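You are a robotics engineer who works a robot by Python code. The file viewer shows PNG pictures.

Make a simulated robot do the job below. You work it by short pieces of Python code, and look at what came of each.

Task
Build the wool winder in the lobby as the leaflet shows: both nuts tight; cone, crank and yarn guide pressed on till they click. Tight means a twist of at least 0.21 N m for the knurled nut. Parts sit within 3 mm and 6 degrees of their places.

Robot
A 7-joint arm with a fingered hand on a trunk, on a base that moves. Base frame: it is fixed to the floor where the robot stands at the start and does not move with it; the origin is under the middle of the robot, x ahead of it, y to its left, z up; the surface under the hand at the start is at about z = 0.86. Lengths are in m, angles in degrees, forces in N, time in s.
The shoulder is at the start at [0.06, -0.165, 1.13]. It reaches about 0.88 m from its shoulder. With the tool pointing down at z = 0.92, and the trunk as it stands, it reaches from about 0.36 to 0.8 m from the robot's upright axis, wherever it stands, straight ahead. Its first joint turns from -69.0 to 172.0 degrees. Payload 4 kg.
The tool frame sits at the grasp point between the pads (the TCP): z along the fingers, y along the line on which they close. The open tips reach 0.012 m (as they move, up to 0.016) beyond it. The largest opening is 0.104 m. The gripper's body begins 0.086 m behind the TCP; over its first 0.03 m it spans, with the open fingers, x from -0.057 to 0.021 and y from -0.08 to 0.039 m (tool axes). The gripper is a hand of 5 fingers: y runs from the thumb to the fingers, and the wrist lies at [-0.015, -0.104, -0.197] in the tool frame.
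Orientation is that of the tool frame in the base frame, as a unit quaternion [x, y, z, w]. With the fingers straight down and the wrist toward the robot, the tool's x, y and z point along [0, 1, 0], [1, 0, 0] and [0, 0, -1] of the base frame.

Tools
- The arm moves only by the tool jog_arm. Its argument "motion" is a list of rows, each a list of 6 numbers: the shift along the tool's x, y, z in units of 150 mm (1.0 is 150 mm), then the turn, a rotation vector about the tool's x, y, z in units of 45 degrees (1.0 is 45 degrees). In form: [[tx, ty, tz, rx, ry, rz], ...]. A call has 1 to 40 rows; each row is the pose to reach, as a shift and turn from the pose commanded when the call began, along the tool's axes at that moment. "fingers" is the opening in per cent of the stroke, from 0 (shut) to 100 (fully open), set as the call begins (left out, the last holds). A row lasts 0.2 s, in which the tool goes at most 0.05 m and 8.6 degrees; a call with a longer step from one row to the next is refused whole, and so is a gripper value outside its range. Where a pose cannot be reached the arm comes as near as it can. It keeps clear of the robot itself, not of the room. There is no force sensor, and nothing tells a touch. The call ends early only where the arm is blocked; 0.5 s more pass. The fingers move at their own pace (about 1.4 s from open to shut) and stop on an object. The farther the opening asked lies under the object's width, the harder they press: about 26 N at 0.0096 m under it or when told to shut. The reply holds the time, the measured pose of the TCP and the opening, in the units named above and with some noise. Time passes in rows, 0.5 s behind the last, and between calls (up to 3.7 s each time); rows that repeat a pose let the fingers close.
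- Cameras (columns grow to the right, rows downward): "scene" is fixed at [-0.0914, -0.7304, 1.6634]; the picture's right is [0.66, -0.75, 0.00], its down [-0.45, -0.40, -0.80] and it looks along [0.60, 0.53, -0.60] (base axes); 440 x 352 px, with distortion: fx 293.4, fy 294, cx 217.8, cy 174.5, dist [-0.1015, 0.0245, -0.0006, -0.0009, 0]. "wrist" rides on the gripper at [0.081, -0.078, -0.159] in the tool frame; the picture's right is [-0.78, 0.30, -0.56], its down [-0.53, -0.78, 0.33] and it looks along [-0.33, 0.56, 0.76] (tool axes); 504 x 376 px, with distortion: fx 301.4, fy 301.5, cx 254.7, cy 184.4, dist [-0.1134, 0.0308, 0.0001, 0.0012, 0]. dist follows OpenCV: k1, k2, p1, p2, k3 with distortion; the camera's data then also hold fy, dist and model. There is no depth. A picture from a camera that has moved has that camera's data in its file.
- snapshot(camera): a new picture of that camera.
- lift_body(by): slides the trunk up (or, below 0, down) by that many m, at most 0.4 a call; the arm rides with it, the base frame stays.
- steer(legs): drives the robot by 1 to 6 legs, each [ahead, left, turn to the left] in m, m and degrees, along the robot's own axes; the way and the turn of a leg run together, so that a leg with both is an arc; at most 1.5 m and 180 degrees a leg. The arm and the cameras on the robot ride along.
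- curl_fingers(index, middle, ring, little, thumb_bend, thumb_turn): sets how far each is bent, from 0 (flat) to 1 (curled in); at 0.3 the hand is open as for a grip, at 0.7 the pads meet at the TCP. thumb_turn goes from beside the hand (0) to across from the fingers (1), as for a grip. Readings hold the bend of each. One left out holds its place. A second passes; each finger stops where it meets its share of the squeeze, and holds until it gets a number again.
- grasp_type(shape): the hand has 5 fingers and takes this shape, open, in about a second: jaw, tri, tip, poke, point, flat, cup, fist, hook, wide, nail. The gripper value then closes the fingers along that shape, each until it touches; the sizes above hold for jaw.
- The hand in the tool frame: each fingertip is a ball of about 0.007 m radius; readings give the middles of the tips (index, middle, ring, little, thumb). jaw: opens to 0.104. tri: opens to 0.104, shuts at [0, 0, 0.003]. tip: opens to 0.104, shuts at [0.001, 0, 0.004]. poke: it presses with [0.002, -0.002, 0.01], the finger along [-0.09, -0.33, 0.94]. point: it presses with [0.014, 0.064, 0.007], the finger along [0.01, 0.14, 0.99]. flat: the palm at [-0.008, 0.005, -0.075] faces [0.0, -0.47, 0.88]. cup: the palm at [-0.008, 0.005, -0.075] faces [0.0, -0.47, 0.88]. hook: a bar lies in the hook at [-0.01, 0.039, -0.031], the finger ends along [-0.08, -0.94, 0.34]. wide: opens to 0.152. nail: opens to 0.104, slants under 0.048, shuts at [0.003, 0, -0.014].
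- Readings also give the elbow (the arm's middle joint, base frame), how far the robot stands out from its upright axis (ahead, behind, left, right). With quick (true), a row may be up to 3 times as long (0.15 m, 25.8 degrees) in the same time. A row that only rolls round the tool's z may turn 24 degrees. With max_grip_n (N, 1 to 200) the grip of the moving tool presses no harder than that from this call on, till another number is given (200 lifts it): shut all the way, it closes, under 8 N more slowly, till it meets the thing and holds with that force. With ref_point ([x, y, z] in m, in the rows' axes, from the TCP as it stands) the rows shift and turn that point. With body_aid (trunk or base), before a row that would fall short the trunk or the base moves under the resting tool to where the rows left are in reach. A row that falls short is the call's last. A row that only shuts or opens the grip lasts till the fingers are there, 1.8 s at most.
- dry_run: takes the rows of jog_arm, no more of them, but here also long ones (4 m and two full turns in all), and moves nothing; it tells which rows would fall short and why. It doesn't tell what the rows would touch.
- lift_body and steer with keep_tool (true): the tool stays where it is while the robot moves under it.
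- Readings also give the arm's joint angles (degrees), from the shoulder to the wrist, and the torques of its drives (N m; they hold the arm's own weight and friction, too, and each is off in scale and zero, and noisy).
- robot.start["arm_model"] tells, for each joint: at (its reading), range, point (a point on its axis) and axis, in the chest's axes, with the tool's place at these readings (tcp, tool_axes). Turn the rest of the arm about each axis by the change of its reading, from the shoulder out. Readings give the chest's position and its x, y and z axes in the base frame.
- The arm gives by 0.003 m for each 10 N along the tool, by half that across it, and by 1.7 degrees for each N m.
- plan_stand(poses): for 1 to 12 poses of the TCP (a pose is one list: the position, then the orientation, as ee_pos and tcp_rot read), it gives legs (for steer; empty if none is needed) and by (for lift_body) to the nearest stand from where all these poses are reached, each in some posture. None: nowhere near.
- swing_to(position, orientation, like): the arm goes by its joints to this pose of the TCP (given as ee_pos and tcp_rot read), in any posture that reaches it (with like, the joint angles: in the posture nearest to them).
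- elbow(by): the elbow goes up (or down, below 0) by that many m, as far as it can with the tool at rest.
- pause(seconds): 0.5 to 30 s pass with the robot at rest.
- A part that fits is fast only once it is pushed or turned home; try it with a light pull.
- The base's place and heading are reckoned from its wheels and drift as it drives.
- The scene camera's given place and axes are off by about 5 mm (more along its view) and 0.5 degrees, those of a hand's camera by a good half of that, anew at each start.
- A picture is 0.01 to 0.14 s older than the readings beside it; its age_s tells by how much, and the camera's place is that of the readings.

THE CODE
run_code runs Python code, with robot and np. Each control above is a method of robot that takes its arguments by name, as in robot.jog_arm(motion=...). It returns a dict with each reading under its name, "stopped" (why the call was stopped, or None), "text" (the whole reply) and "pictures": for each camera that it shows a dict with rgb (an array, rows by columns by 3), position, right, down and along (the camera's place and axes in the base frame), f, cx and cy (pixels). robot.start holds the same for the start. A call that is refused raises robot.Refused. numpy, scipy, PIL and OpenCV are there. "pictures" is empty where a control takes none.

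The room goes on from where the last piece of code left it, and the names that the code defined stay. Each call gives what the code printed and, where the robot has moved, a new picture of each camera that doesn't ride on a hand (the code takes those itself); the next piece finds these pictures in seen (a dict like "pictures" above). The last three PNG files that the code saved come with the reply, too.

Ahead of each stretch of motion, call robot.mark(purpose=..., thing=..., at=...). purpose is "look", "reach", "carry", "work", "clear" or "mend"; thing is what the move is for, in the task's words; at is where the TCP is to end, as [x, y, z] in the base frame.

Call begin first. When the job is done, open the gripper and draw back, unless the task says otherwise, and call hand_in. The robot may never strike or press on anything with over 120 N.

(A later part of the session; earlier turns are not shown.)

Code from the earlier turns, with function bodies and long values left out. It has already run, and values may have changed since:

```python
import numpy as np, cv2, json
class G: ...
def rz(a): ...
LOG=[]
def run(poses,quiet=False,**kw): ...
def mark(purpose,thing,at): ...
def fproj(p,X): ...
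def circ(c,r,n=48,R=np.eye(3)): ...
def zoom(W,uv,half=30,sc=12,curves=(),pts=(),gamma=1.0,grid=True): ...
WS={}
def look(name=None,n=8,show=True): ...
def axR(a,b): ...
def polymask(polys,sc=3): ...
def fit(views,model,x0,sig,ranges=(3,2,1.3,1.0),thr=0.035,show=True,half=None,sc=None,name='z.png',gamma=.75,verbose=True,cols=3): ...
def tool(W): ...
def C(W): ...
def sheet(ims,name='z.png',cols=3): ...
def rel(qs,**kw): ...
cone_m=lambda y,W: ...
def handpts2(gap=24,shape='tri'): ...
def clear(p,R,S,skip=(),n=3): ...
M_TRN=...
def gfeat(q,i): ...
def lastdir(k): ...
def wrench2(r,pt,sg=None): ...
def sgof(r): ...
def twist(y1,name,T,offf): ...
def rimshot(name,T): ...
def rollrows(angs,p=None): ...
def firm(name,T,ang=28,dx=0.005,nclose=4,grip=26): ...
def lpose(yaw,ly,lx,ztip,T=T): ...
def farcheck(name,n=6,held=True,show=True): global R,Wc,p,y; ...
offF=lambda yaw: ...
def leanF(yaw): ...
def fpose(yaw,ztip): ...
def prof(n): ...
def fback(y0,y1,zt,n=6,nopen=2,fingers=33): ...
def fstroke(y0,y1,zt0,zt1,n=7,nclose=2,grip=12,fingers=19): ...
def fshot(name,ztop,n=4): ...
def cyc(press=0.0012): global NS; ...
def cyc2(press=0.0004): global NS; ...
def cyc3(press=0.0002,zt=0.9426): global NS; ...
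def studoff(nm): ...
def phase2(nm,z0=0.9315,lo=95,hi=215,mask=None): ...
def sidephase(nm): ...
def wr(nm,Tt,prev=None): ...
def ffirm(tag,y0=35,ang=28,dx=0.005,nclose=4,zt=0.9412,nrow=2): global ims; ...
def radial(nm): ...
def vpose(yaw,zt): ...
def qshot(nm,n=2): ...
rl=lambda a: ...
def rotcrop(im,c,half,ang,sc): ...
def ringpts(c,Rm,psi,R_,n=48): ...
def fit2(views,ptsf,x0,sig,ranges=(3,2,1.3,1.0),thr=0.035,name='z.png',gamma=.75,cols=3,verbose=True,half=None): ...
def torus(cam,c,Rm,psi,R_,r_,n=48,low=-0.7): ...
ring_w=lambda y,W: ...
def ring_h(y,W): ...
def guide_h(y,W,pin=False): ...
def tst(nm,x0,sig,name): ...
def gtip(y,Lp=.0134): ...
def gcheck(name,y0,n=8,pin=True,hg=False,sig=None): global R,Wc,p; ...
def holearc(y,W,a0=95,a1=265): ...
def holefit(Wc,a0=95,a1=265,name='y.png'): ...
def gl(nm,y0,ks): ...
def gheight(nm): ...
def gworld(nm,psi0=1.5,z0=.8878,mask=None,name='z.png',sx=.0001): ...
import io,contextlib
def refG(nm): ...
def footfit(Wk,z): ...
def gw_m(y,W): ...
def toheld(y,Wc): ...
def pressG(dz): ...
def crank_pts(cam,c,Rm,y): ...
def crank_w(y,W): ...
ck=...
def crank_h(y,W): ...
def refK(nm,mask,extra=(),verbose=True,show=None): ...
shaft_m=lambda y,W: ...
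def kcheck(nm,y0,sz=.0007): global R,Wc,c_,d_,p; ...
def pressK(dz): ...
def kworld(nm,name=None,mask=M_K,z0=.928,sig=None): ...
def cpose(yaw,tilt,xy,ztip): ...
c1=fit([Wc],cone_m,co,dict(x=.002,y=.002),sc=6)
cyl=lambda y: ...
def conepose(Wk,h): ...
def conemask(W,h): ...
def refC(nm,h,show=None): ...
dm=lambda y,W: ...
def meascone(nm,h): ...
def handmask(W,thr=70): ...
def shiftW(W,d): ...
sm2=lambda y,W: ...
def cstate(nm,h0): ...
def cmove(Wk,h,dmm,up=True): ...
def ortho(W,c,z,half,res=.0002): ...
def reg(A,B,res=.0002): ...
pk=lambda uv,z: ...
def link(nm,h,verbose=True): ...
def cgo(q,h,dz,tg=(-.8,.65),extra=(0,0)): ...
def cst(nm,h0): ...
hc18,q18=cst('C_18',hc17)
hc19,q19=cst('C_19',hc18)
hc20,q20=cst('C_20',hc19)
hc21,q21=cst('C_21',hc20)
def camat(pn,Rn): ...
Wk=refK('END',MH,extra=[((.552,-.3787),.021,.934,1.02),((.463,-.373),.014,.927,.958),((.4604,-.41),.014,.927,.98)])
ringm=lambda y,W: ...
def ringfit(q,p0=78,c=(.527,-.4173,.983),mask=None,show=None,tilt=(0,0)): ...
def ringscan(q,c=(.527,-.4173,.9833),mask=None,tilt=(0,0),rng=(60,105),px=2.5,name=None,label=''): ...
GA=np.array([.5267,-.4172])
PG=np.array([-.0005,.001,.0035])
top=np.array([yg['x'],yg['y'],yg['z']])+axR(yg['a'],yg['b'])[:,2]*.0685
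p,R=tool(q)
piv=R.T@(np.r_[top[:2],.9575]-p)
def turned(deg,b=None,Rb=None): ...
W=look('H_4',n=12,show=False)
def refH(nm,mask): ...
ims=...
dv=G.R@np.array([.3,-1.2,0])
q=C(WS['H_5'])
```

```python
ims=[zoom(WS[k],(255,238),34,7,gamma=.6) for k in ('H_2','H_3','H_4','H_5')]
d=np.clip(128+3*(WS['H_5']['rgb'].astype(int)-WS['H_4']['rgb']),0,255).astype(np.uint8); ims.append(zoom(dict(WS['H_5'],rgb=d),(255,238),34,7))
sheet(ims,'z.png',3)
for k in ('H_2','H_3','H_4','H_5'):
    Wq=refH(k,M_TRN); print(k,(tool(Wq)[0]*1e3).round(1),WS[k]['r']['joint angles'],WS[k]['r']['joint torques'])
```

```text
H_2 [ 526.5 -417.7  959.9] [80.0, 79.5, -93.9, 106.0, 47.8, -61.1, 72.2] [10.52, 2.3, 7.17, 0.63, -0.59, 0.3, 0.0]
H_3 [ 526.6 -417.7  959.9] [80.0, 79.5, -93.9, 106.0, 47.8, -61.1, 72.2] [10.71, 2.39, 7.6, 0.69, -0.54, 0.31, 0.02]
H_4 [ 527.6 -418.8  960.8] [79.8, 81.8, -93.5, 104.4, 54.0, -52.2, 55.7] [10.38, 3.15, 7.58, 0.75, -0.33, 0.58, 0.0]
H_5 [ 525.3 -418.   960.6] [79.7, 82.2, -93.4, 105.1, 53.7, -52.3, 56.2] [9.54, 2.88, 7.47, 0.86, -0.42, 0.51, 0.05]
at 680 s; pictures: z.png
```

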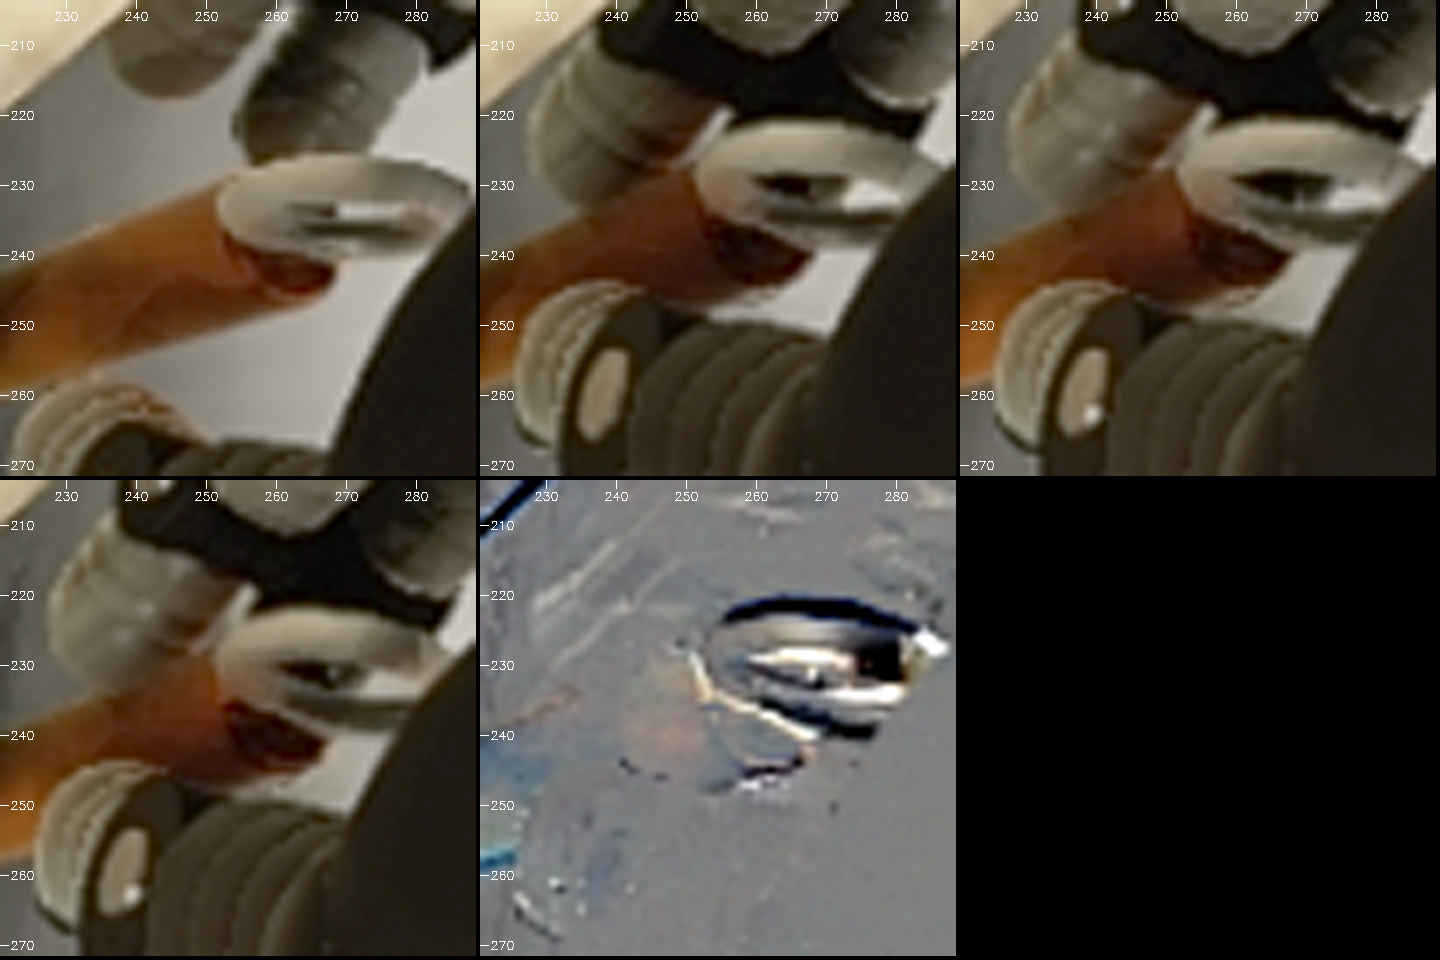

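```python
rel([(0,0,1.3)])
qshot('H_6',10); wrench2(G.last,PG)
for k in ('H_5','H_6'):
    Wq=refH(k,M_TRN); print(k,(tool(Wq)[0]*1e3).round(1),WS[k]['r']['joint angles'],WS[k]['r']['joint torques'])
ims=[zoom(WS[k],(240,242),44,6,gamma=.6) for k in ('H_5','H_6')]
d=np.clip(128+3*(WS['H_6']['rgb'].astype(int)-WS['H_5']['rgb']),0,255).astype(np.uint8); ims.append(zoom(dict(WS['H_5'],rgb=d),(240,242),44,6))
sheet(ims,'z.png',3)
```

```text
t 680.3 stop None pos [ 0.5267 -0.4168  0.9631] err mm [-0.7  0.7  1.7] rot [-0.3  0.1  0. ] gap 0.0023 q [79.8, 82.1, -93.3, 105.0, 53.9, -52.5, 55.9]
F [ 0.5 -0.1 -1.3] Mz -0.055 sd [0.83 0.41 0.89 0.07] res [ 0.24  0.76 -0.07 -0.3   0.12  0.08 -0.01]
H_5 [ 525.3 -418.   960.6] [79.7, 82.2, -93.4, 105.1, 53.7, -52.3, 56.2] [9.54, 2.88, 7.47, 0.86, -0.42, 0.51, 0.05]
H_6 [ 526.  -417.9  961.7] [79.8, 82.1, -93.3, 105.0, 53.9, -52.5, 55.9] [10.51, 3.21, 7.79, 0.47, -0.35, 0.57, -0.01]
at 680 s; pictures: scene, z.png
```

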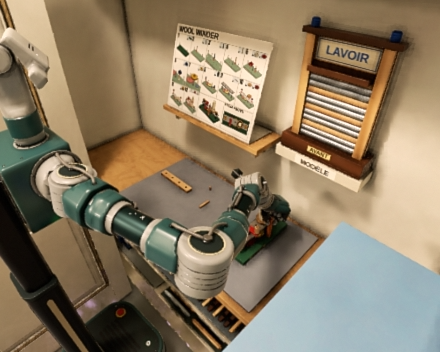

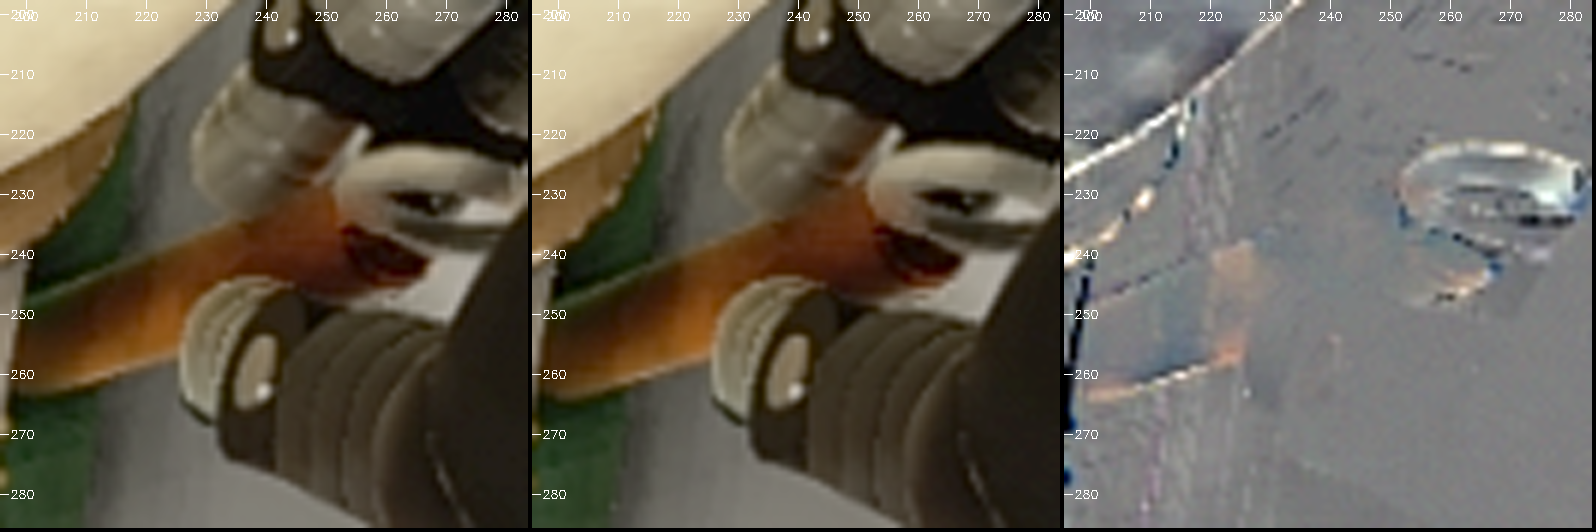

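```python
for k in ('G_23','K_9','K_12','C_21','H_6'): print(k,(WS[k]['tips'][[0,1,4]]*1e3).round(1).tolist())
M_H=polymask([[(225,244),(243,243),(270,247),(283,228),(300,215),(330,205),(504,205),(504,376),(350,376),(350,295),(285,305),(260,290),(225,272)],[(226,222),(240,195),(270,160),(330,125),(504,125),(504,215),(300,215),(283,226),(255,220),(245,231),(232,235)]],sc=1)
M_HO=polymask([[(220,258),(243,256),(268,262),(283,228),(300,215),(330,205),(504,205),(504,376),(350,376),(350,295),(285,320),(255,310),(220,290)],[(232,210),(240,185),(270,150),(330,125),(504,125),(504,215),(300,215),(283,222),(255,224),(250,218),(236,220)]],sc=1)
HV={k:refH(k,M_HO if k in('H_1','H_2') else M_H) for k in ('H_1','H_2','H_3','H_4','H_6')}; HV['END']=Wk
# crank
allim=[]
for grp in (['END'],['H_1'],['END','H_1']):
    y=fit2([HV[k] for k in grp],crank_w,dict(ck,x=.4633,y=-.373,z=.927,psi=np.radians(-93.5),rh=.0094),dict(x=.001,y=.001,z=.001,psi=.05,a=.04,b=.04),ranges=(3,2,1.5,1.2,1),thr=.025,name='z2.png')
for k in ('K_8','K_9','K_10','K_12'): print(k,end=' '); kworld(k,sig=dict(x=.001,y=.001,z=.001,psi=.03,a=.04,b=.04))
# cone
for grp in (['END'],['H_1'],['H_2'],['H_4'],['END','H_1','H_2','H_4','H_6']):
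    cf=fit([HV[k] for k in grp],cone_m,dict(c1,x=.552,y=-.3787,z=.934,a=0,b=0),dict(x=.002,y=.002,z=.001,a=.03,b=.03),name=None)
for k,q,h in (('18',q18,hc18),('19',q19,hc19),('20',q20,hc20),('21',q21,hc21)): print(k,conepose(q,h)[1].round(3))
sheet(G.ims,'z.png',3)
```

```text
G_23 [[8.4, 2.5, 1.6], [-7.9, 12.5, 6.0], [1.8, -7.8, 1.9]]
K_9 [[7.5, 13.4, 4.0], [-7.8, 11.2, 3.1], [0.1, -16.9, 2.4]]
K_12 [[7.5, 13.4, 4.0], [-7.6, 12.0, 4.2], [0.8, -16.6, 2.4]]
C_21 [[8.9, 20.0, 3.2], [-8.6, 20.6, 3.8], [1.4, -20.5, 3.3]]
H_6 [[9.0, 8.5, 3.5], [-9.2, 7.1, 4.8], [0.7, -11.9, 3.6]]
x=463.57(0.30) y=-372.52(0.15) z=926.70(0.76) psi=-1616.04(8.05) a=-51.49(6.26) b=-9.23(9.69) n [137] rms 0.37
x=462.98(0.14) y=-372.69(0.20) z=926.03(0.50) psi=-1621.48(3.95) a=-38.55(9.96) b=8.83(5.55) n [133] rms 0.46
x=463.22(0.09) y=-372.51(0.10) z=926.65(0.17) psi=-1619.55(3.73) a=-47.83(3.27) b=6.53(4.38) n [139, 126] rms 0.43
K_8 x=463.27(0.35) y=-372.69(0.33) z=928.10(0.87) psi=-1640.99(12.31) a=-26.77(9.84) b=-20.93(12.09) n [43] rms 0.48
K_9 x=462.94(0.34) y=-372.26(0.34) z=927.69(0.86) psi=-1648.72(14.29) a=-32.88(10.32) b=-13.58(12.39) n [45] rms 0.44
K_10 x=462.91(0.33) y=-373.24(0.34) z=928.15(0.85) psi=-1636.67(15.45) a=-2.55(11.39) b=-26.20(11.86) n [47] rms 0.38
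K_12 x=463.33(0.33) y=-372.81(0.33) z=928.09(0.85) psi=-1636.72(12.94) a=-1.97(9.92) b=-18.21(12.27) n [45] rms 0.39
x=552.16(0.40) y=-378.37(0.13) z=934.39(0.68) a=-1.92(2.68) b=-18.27(5.59) n [188] rms 0.35
x=551.21(0.09) y=-378.82(0.12) z=934.99(0.42) a=-11.95(3.01) b=-8.83(2.21) n [159] rms 0.35
x=551.24(0.08) y=-378.84(0.10) z=935.25(0.34) a=-12.79(3.22) b=-16.37(2.77) n [133] rms 0.33
x=551.90(0.11) y=-379.02(0.09) z=934.96(0.37) a=-14.43(2.72) b=-22.80(3.68) n [155] rms 0.36
x=551.50(0.05) y=-378.79(0.05) z=935.04(0.13) a=-9.99(1.19) b=-17.14(1.42) n [166, 144, 126, 135, 135] rms 0.41
18 [ 0.    -0.003  1.   ]
19 [-0.001  0.011  1.   ]
20 [-0.006  0.007  1.   ]
21 [0.001 0.009 1.   ]
at 680 s; pictures: z2.png, z.png
```

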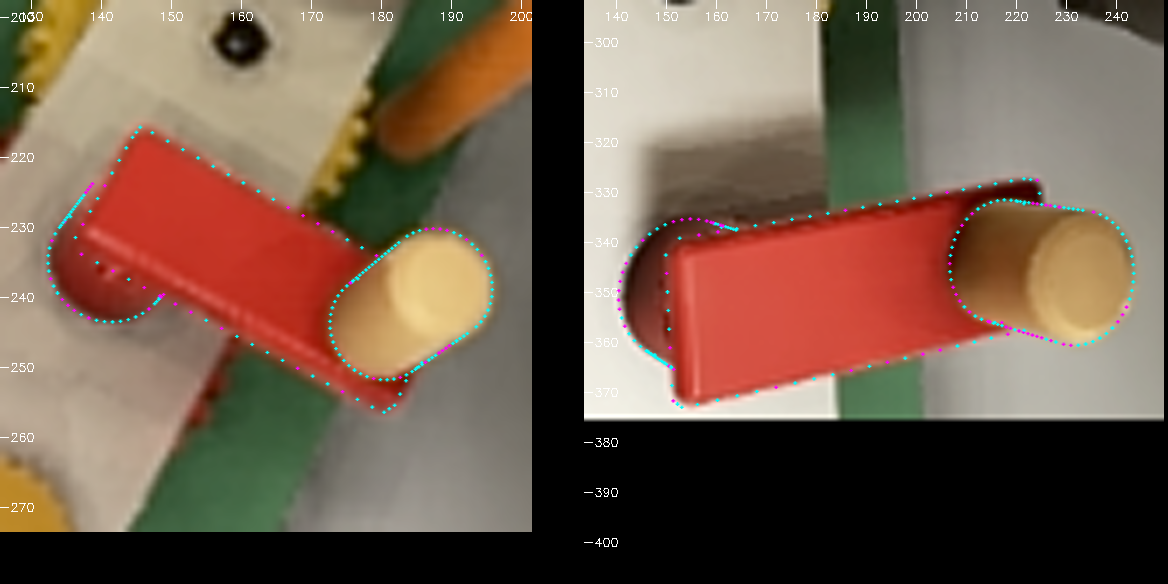

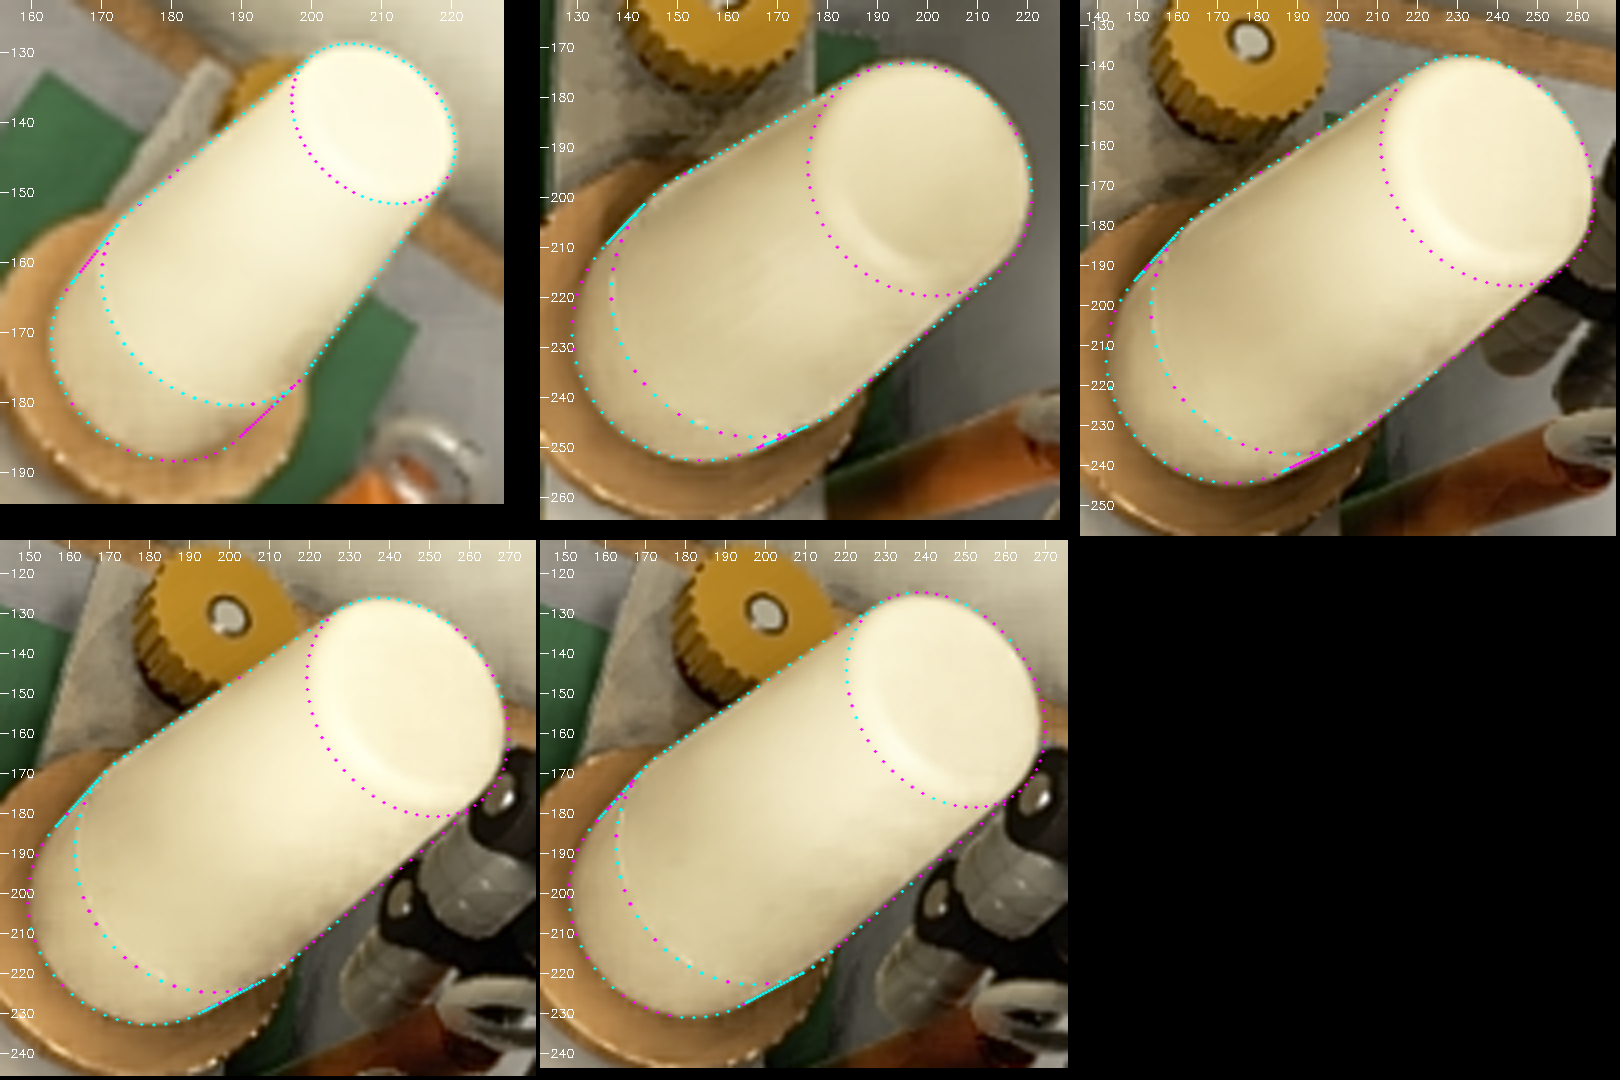

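```python
i0=[i for i,l in enumerate(LOG) if abs(l[2]['t']-625.6)<.05][0]
for l in LOG[i0-3:i0+4]:
    r=l[2]
    with contextlib.redirect_stdout(io.StringIO()): F=wrench2(r,PG)
    print(r['t'],(l[0]*1e3).round(1),F[:3].round(1),r['finger_gap'],(np.array(r['fingertips'])[[0,1,4]]*1e3).round(1).tolist())
i0=[i for i,l in enumerate(LOG) if abs(l[2]['t']-642.8)<.05][0]
for l in LOG[i0:i0+3]:
    r=l[2]; print(r['t'],(l[0]*1e3).round(1),r['finger_gap'])
ims=[]
for k in ['G_20','G_21','G_22','G_23']:
    q=C(WS[k]); mk=np.zeros((376,504),np.uint8)
    for ps in ((77,77),(85,85)):
        ringscan(q,c=(.527,-.4173,.9833+(.0045 if k=='G_20' else 0)),label=k,px=4,rng=ps); ims+=G.ims[:1]
sheet([cv2.resize(i,(460,460)) for i in ims],'z.png',4)
```

```text
623.0 [ 523.5 -420.1  963.1] [ 0.5 -0.6  0. ] 0.004 [[8.4, 2.5, 1.6], [-9.5, 11.9, 5.1], [1.3, -7.5, 2.0]]
624.0 [ 522.9 -420.8  949.8] [-0.9 -1.1 12.3] 0.0044 [[8.4, 2.5, 1.6], [-11.3, 10.7, 4.1], [2.0, -7.3, 1.8]]
625.1 [ 523.5 -420.1  959.6] [-0.6  1.2 -1.7] 0.0054 [[8.4, 2.5, 1.6], [-8.6, 12.4, 5.2], [1.8, -7.8, 1.9]]
625.6 [ 523.5 -420.1  960.7] [ 0.1  1.3 -4.7] 0.0042 [[8.4, 2.5, 1.6], [-7.9, 12.5, 6.0], [1.8, -7.8, 1.9]]
627.5 [ 525.1 -416.4 1010.7] [-0.  -0.  -0.2] 0.0347 [[8.0, 23.7, 3.5], [-8.4, 24.7, 4.6], [0.4, -24.4, 3.0]]
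631.0 [591.7 -90.4 916.2] [-0.4 -0.3 -0.1] 0.0332 [[8.5, 22.6, 4.1], [-7.4, 24.0, 4.3], [-0.4, -24.0, 3.3]]
632.0 [592.1 -90.2 898.3] [-0.3 -0.4 -0.4] 0.0287 [[8.7, 20.9, 4.3], [-8.7, 21.8, 4.2], [-0.7, -21.8, 3.3]]
642.8 [ 466.3 -377.2  958.5] 0.0147
644.3 [ 467.3 -347.2  972.5] 0.0353
646.2 [ 609.2 -228.1  926.9] 0.0457
Traceback (most recent call last):
  File "code455", line 13, in <module>
    ringscan(q,c=(.527,-.4173,.9833+(.0045 if k=='G_20' else 0)),label=k,px=4,rng=ps); ims+=G.ims[:1]
    ~~~~~~~~^^^^^^^^^^^^^^^^^^^^^^^^^^^^^^^^^^^^^^^^^^^^^^^^^^^^^^^^^^^^^^^^^^^^^^^^^
  File "code445", line 13, in ringscan
    print(label,'ring psi',best[1],'range',min(near),max(near),'shift',best[2],'score',round(float(best[0]),3),round(float(sc_.min()),3))
                                           ~~~^^^^^^
ValueError: min() iterable argument is empty
at 680 s; pictures: none, as the robot has not moved
```

```python
ims=[]
for k in ['G_20','G_21','G_22','G_23']:
    q=C(WS[k])
    for ps in ((76,78),(84,86)):
        ringscan(q,c=(.527,-.4173,.9833+(.0045 if k=='G_20' else 0)),label=k,px=4,rng=ps); ims+=G.ims[:1]
sheet([cv2.resize(i,(460,460)) for i in ims],'z.png',4)
```

```text
G_20 ring psi 78.0 range 78.0 78.0 shift [-0.25 -2.  ] score 0.218 0.215
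G_20 ring psi 86.0 range 86.0 86.0 shift [ 0.5  -0.75] score 0.247 0.243
G_21 ring psi 78.0 range 78.0 78.0 shift [-3.25 -0.5 ] score 0.23 0.224
G_21 ring psi 84.0 range 84.0 84.0 shift [-2.5  0. ] score 0.239 0.235
G_22 ring psi 78.0 range 78.0 78.0 shift [-3.5  0. ] score 0.218 0.213
G_22 ring psi 86.0 range 86.0 86.0 shift [-2.25  0.75] score 0.242 0.233
G_23 ring psi 78.0 range 78.0 78.0 shift [-3.  0.] score 0.212 0.208
G_23 ring psi 84.0 range 84.0 84.0 shift [-2.25  0.75] score 0.23 0.229
at 680 s; pictures: z.png
```

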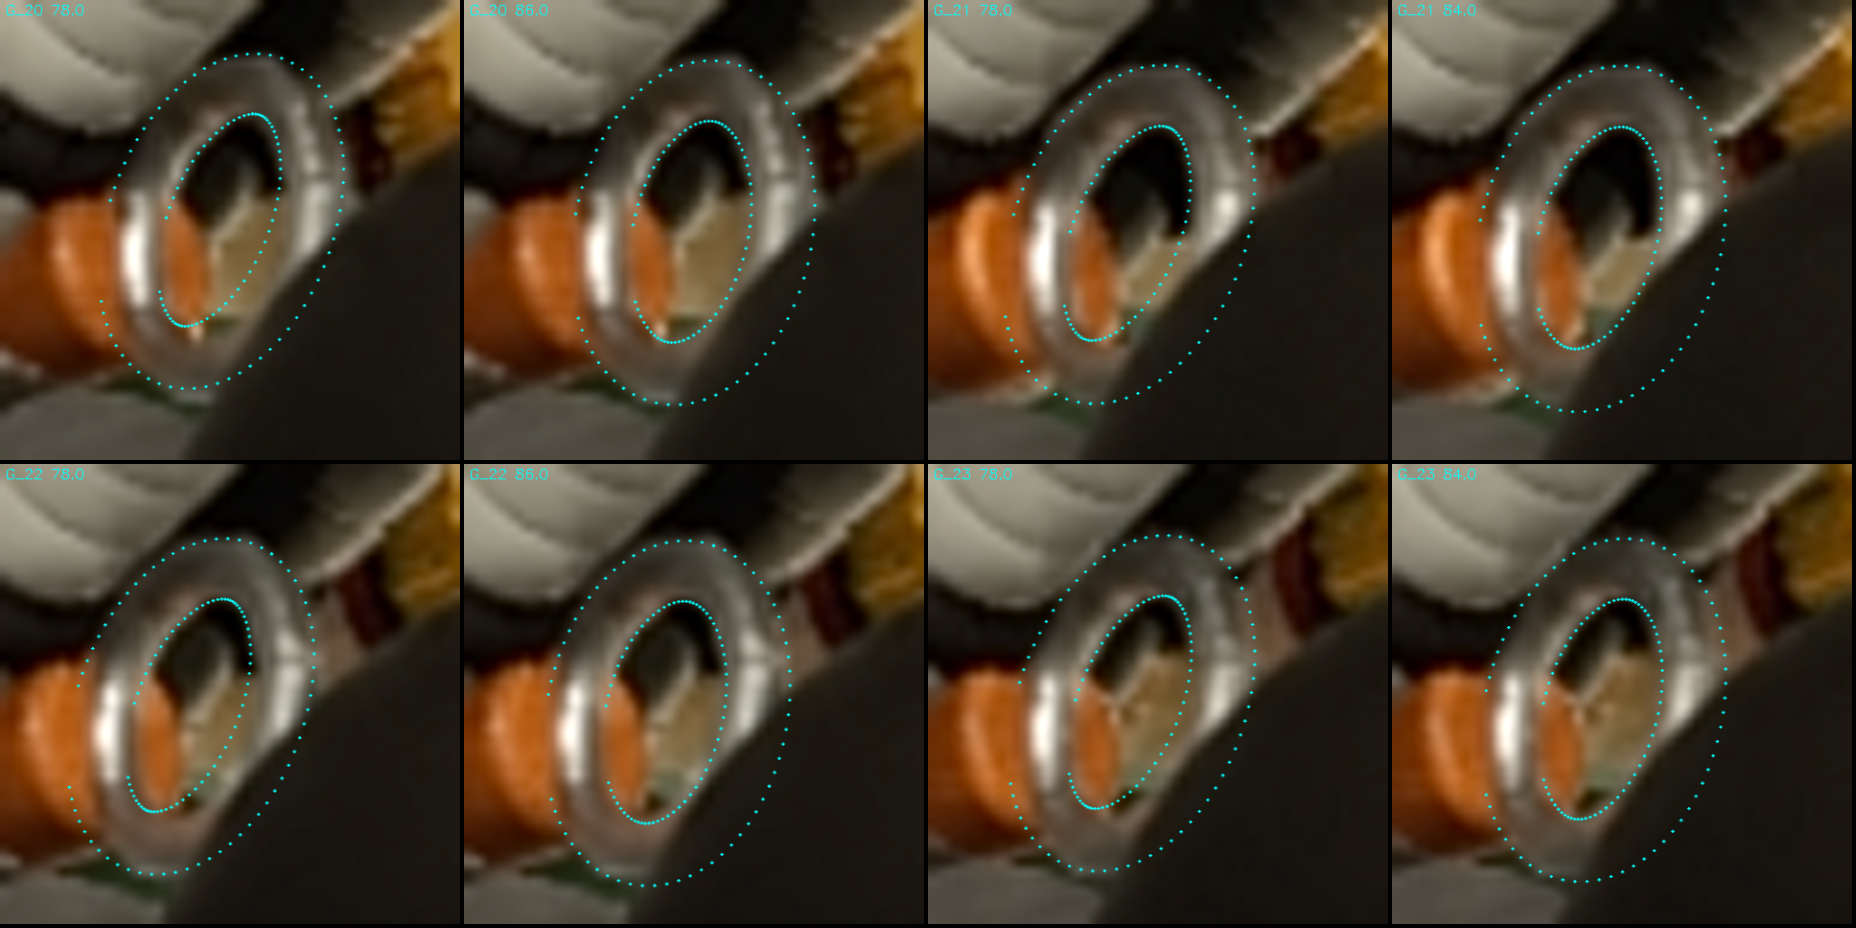

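```python
dims=dict(rh=.0004,h1=.001,h2=.001,h3=.001,e=.001,L=.001,w=.0004,dk=.001,rk=.0003)
y0=dict(ck,x=.4632,y=-.3727,z=.927,psi=np.radians(-93),rh=.0094)
for a0 in (-.045,0,.03):
    y=fit2([HV['END'],HV['H_1']],crank_w,dict(y0,a=a0),dict(x=.0007,y=.0007,z=.0005,psi=.05,a=.06,b=.04,**dims),ranges=(3,2,1.5,1.2,1),thr=.025,name='z.png' if a0==0 else None)
```

```text
x=463.44(0.08) y=-372.83(0.12) z=927.62(0.31) psi=-1614.76(3.41) a=-20.16(6.67) b=-4.21(3.91) rh=9.79(0.08) h1=22.94(0.57) h2=28.76(0.44) h3=51.88(0.41) e=9.13(0.22) L=43.61(0.29) w=9.61(0.09) dk=35.78(0.26) rk=8.04(0.05) n [139, 144] rms 0.35
x=463.48(0.08) y=-372.88(0.11) z=927.74(0.31) psi=-1615.84(3.42) a=-19.17(6.67) b=-4.29(3.87) rh=9.86(0.07) h1=23.04(0.56) h2=28.70(0.44) h3=51.70(0.42) e=9.24(0.22) L=43.54(0.29) w=9.63(0.09) dk=35.68(0.26) rk=8.04(0.05) n [142, 146] rms 0.35
x=463.46(0.08) y=-372.88(0.11) z=927.72(0.31) psi=-1615.45(3.17) a=-17.91(6.51) b=-4.10(3.73) rh=9.84(0.07) h1=23.16(0.55) h2=28.71(0.43) h3=51.76(0.41) e=7.84(0.24) L=43.50(0.29) w=9.62(0.08) dk=35.65(0.25) rk=8.03(0.05) n [131, 150] rms 0.34
at 680 s; pictures: z.png
```

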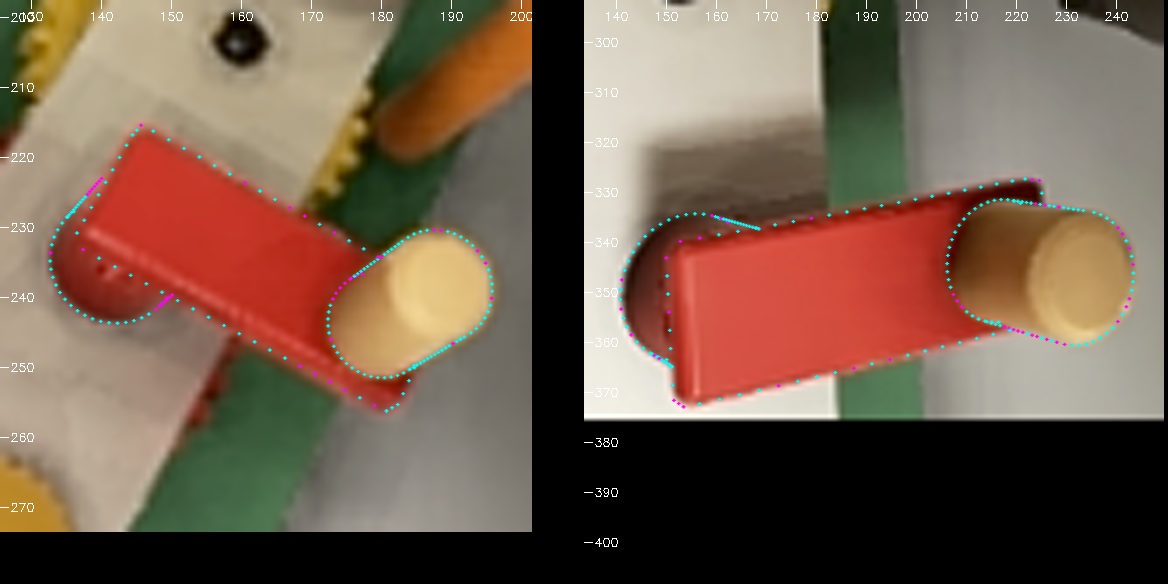

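```python
post_m=lambda y,W:[((y['x'],y['y'],y['z']),axR(y['a'],y['b']),[(.00625,.012,.00625,.085)],('0b','0t'))]
def gstate(nm,mask,z0=.8885,p0=82,a0=(0,0),show=True):
    q=refH(nm,mask); q['mask']=mask
    y=fit2([q],gw_m,dict(x=GA[0],y=GA[1],z=z0,a=a0[0],b=a0[1],psi=np.radians(p0)),dict(x=.0003,y=.0003,z=.0007,a=.02,b=.02,psi=.1),ranges=(2.5,2,1.5,1.2,1,1),thr=.02,name='z2.png' if show else None,gamma=.6)
    Rm=axR(y['a'],y['b']); c=np.array([y['x'],y['y'],y['z']])+Rm[:,2]*.0942
    print(nm,'tool',(tool(q)[0]*1e3).round(1),'lean',(Rm[:2,2]*1e3).round(0),'psi',np.degrees(y['psi']).round(1))
    ringscan(q,c=c,tilt=(y['a'],y['b']),mask=mask,px=1,rng=(65,100),label=nm,name='z.png' if show else None)
    return y,q
y2,_=gstate('H_2',M_HO,p0=77,show=False)
y3,_=gstate('H_3',M_H,p0=70,show=False,a0=(0,.015))
y4,_=gstate('H_4',M_H,p0=82,show=False,a0=(0,.025))
y6,q6=gstate('H_6',M_H,z0=.890,p0=82)
```

```text
x=526.81(0.16) y=-417.09(0.27) z=888.38(0.62) a=6.50(5.51) b=-3.19(2.27) psi=1315.22(13.23) n [58] rms 0.4
H_2 tool [ 526.5 -417.7  959.9] lean [-3. -6.] psi 75.4
H_2 ring psi 76.0 range 74.0 77.0 shift [0.25 0.  ] score 0.305 0.178
x=526.71(0.13) y=-417.23(0.26) z=888.64(0.62) a=5.91(5.35) b=16.03(2.22) psi=1214.91(15.05) n [54] rms 0.45
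H_3 tool [ 526.6 -417.7  959.9] lean [16. -6.] psi 69.6
H_3 ring psi 70.0 range 68.0 71.0 shift [0.5 0. ] score 0.307 0.169
x=526.66(0.15) y=-417.40(0.25) z=888.83(0.58) a=18.36(4.57) b=32.17(2.66) psi=1408.04(13.66) n [61] rms 0.46
H_4 tool [ 527.6 -418.8  960.8] lean [ 32. -18.] psi 80.7
H_4 ring psi 81.0 range 79.0 84.0 shift [0.5 0. ] score 0.288 0.159
x=526.69(0.14) y=-417.36(0.25) z=890.43(0.59) a=0.90(4.48) b=5.04(2.49) psi=1408.94(15.07) n [56] rms 0.42
H_6 tool [ 526.  -417.9  961.7] lean [ 5. -1.] psi 80.7
H_6 ring psi 81.0 range 79.0 83.0 shift [0.5 0. ] score 0.289 0.157
at 680 s; pictures: z2.png, z.png
```

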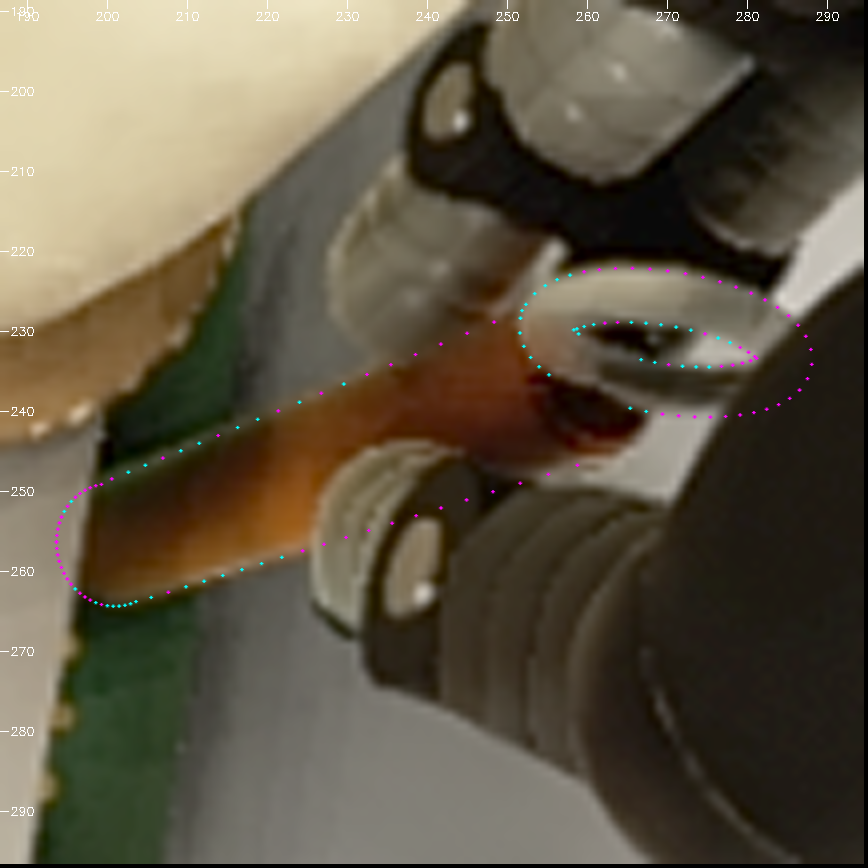

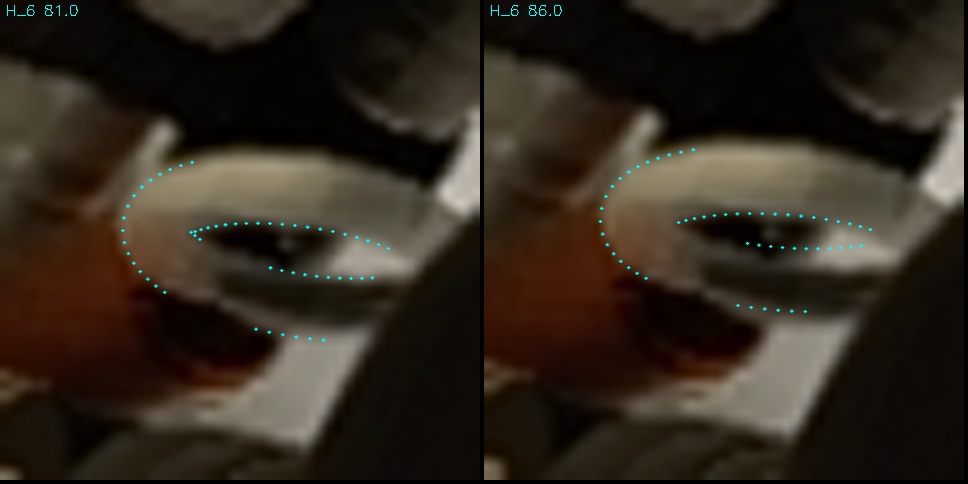

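```python
piv=np.array([-.0003,.0014,.003])
e=turned(5.0); print(clear(e[0]+G.off,e[1],handpts2(20),skip=('guide','guidering'),n=2))
h=turned(2.5)
run([(h[0]+[0,0,.002],h[1]),(e[0]+[.0003,0,.002],e[1]),(e[0]+[.0007,0,-.0015],e[1])],fingers=0,max_grip_n=10)
qshot('H_7',12); wrench2(G.last,PG); print(G.last['fingertips'])
y7,q7=gstate('H_7',M_H,z0=.8893,p0=86,a0=(0,.012))
```

```text
[(8.7, 'cone'), (11.0, 'cone2')]
t 681.3 stop None pos [ 0.527  -0.4187  0.9611] err mm [-1.  -1.1  1.2] rot [-0.2  0.1 -0.1] gap 0.0016 q [79.6, 82.5, -93.1, 103.9, 57.3, -49.3, 48.9]
F [-0.7 -0.3  1.1] Mz 0.014 sd [0.84 0.41 0.9  0.07] res [-0.17  0.25 -0.02  0.14 -0.04  0.02  0.01]
[[0.008, 0.0089, 0.0037], [-0.0092, 0.0071, 0.0048], [-0.025, -0.0044, -0.0665], [-0.0375, -0.0061, -0.0707], [0.0007, -0.0114, 0.0028]]
x=526.94(0.16) y=-417.22(0.24) z=889.58(0.58) a=-10.15(5.13) b=2.88(2.71) psi=1524.38(20.48) n [50] rms 0.43
H_7 tool [ 527.1 -417.1  961.6] lean [ 3. 10.] psi 87.3
H_7 ring psi 73.0 range 71.0 73.0 shift [ 1. -1.] score 0.202 0.151
at 681 s; pictures: scene, z2.png, z.png
```

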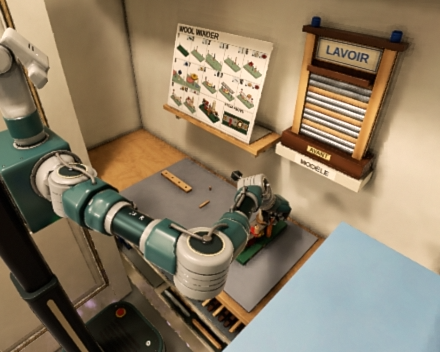

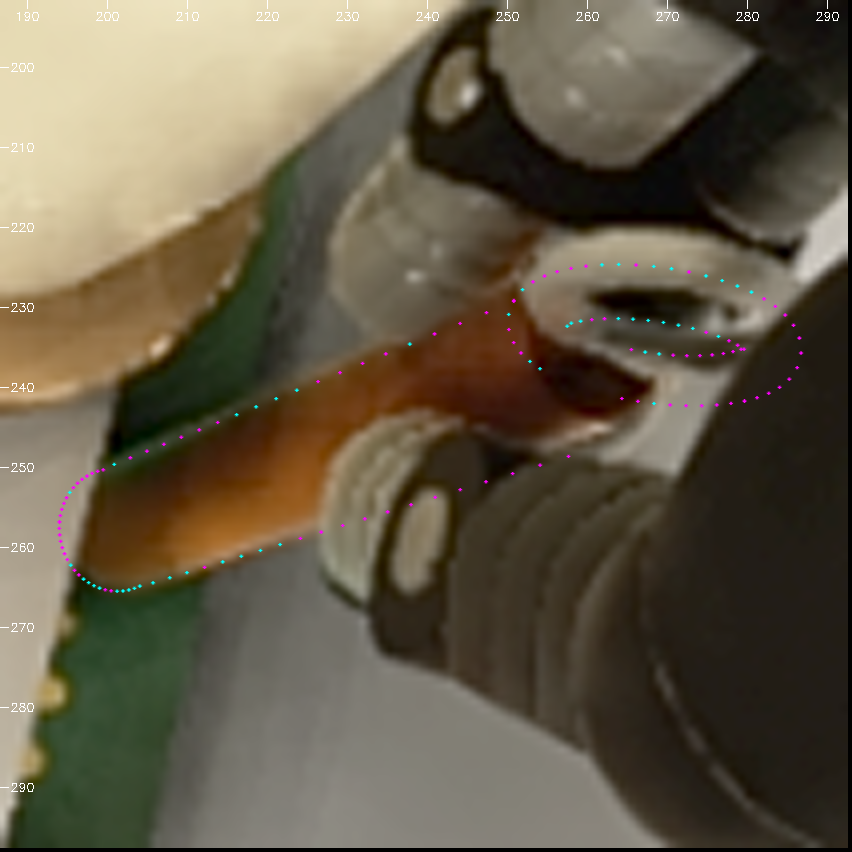

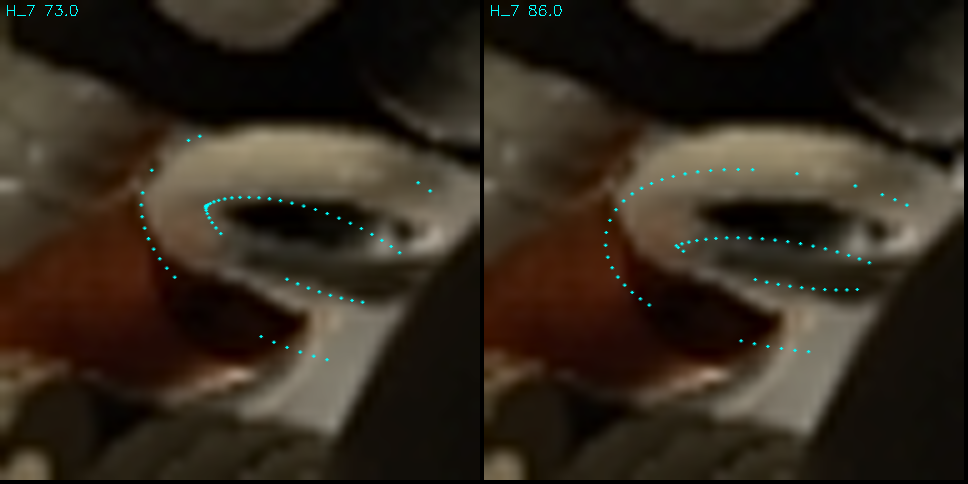

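```python
M_H=polymask([[(225,243),(243,242),(270,247),(283,229),(300,215),(330,205),(504,205),(504,376),(350,376),(350,295),(285,305),(260,290),(225,272)],[(226,222),(240,195),(270,160),(330,125),(504,125),(504,215),(300,215),(285,216),(255,215),(245,229),(232,235)]],sc=1)
y7,q7=gstate('H_7',M_H,z0=.8893,p0=86,a0=(.005,.03))
```

```text
x=526.73(0.17) y=-417.43(0.25) z=889.99(0.61) a=-1.52(4.65) b=30.85(3.34) psi=1518.36(19.99) n [67] rms 0.46
H_7 tool [ 527.1 -417.1  961.6] lean [31.  2.] psi 87.0
H_7 ring psi 86.0 range 84.0 90.0 shift [0. 0.] score 0.332 0.178
at 681 s; pictures: z2.png, z.png
```

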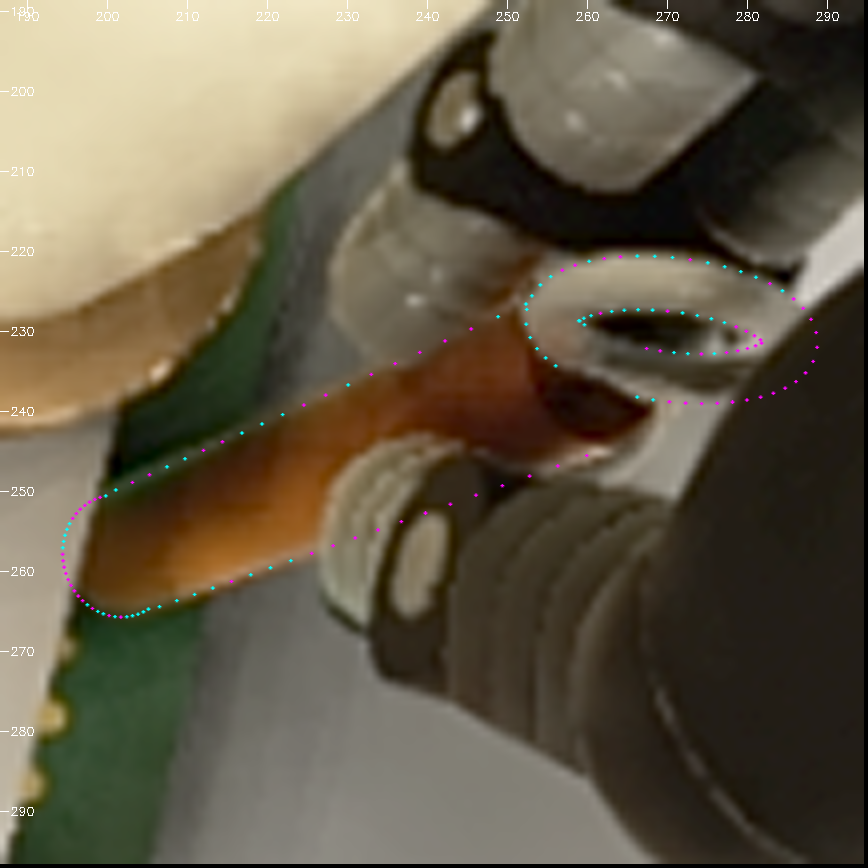

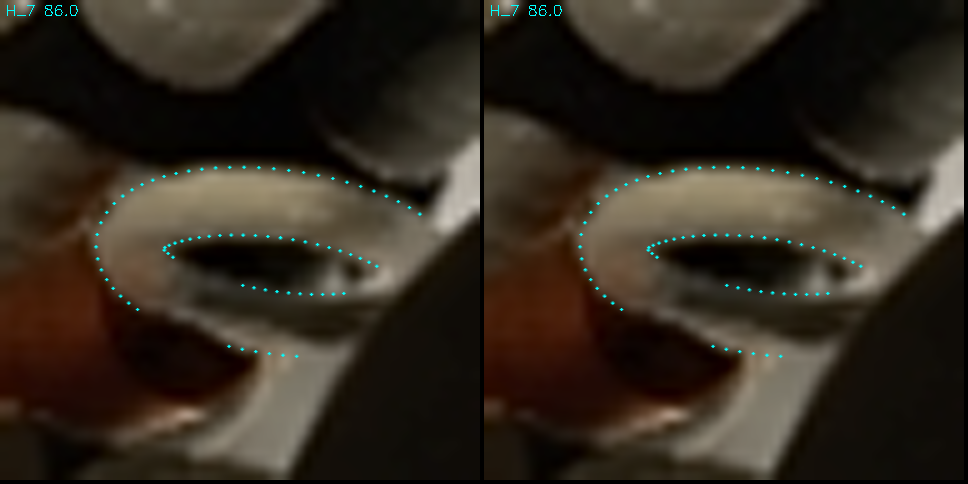

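```python
mark('work','yarn guide',[.5268,-.4172,.96])
rel([(-1.2,0,-1.3),(-1.6,-.1,-4.5),(-2.0,-.2,-7.5),(-2.3,-.3,-10.2)])
qshot('H_8',12); wrench2(G.last,PG); print(G.last['fingertips'])
y8,q8=gstate('H_8',M_H,z0=.8883,p0=86,a0=(0,.012))
```

```text
t 682.6 stop None pos [ 0.5261 -0.4165  0.9562] err mm [0.4 1.4 6.5] rot [-0.4 -0.3  0. ] gap 0.0022 q [78.7, 82.6, -93.3, 103.7, 56.5, -48.0, 49.5]
F [-0.2 -0.5  9.9] Mz -0.066 sd [0.86 0.41 0.91 0.07] res [ 0.06 -0.18  0.09 -0.27  0.08 -0.   -0.01]
[[0.0091, 0.0072, 0.0044], [-0.0096, 0.0072, 0.0042], [-0.025, -0.0044, -0.0665], [-0.0375, -0.0061, -0.0707], [0.0007, -0.0114, 0.0028]]
x=526.71(0.15) y=-417.23(0.25) z=888.40(0.56) a=-2.36(4.30) b=0.34(2.50) psi=1488.06(15.51) n [58] rms 0.41
H_8 tool [ 525.4 -418.   956.7] lean [0. 2.] psi 85.3
H_8 ring psi 85.0 range 82.0 87.0 shift [0.5 0. ] score 0.316 0.166
at 683 s; pictures: scene, z2.png, z.png
```

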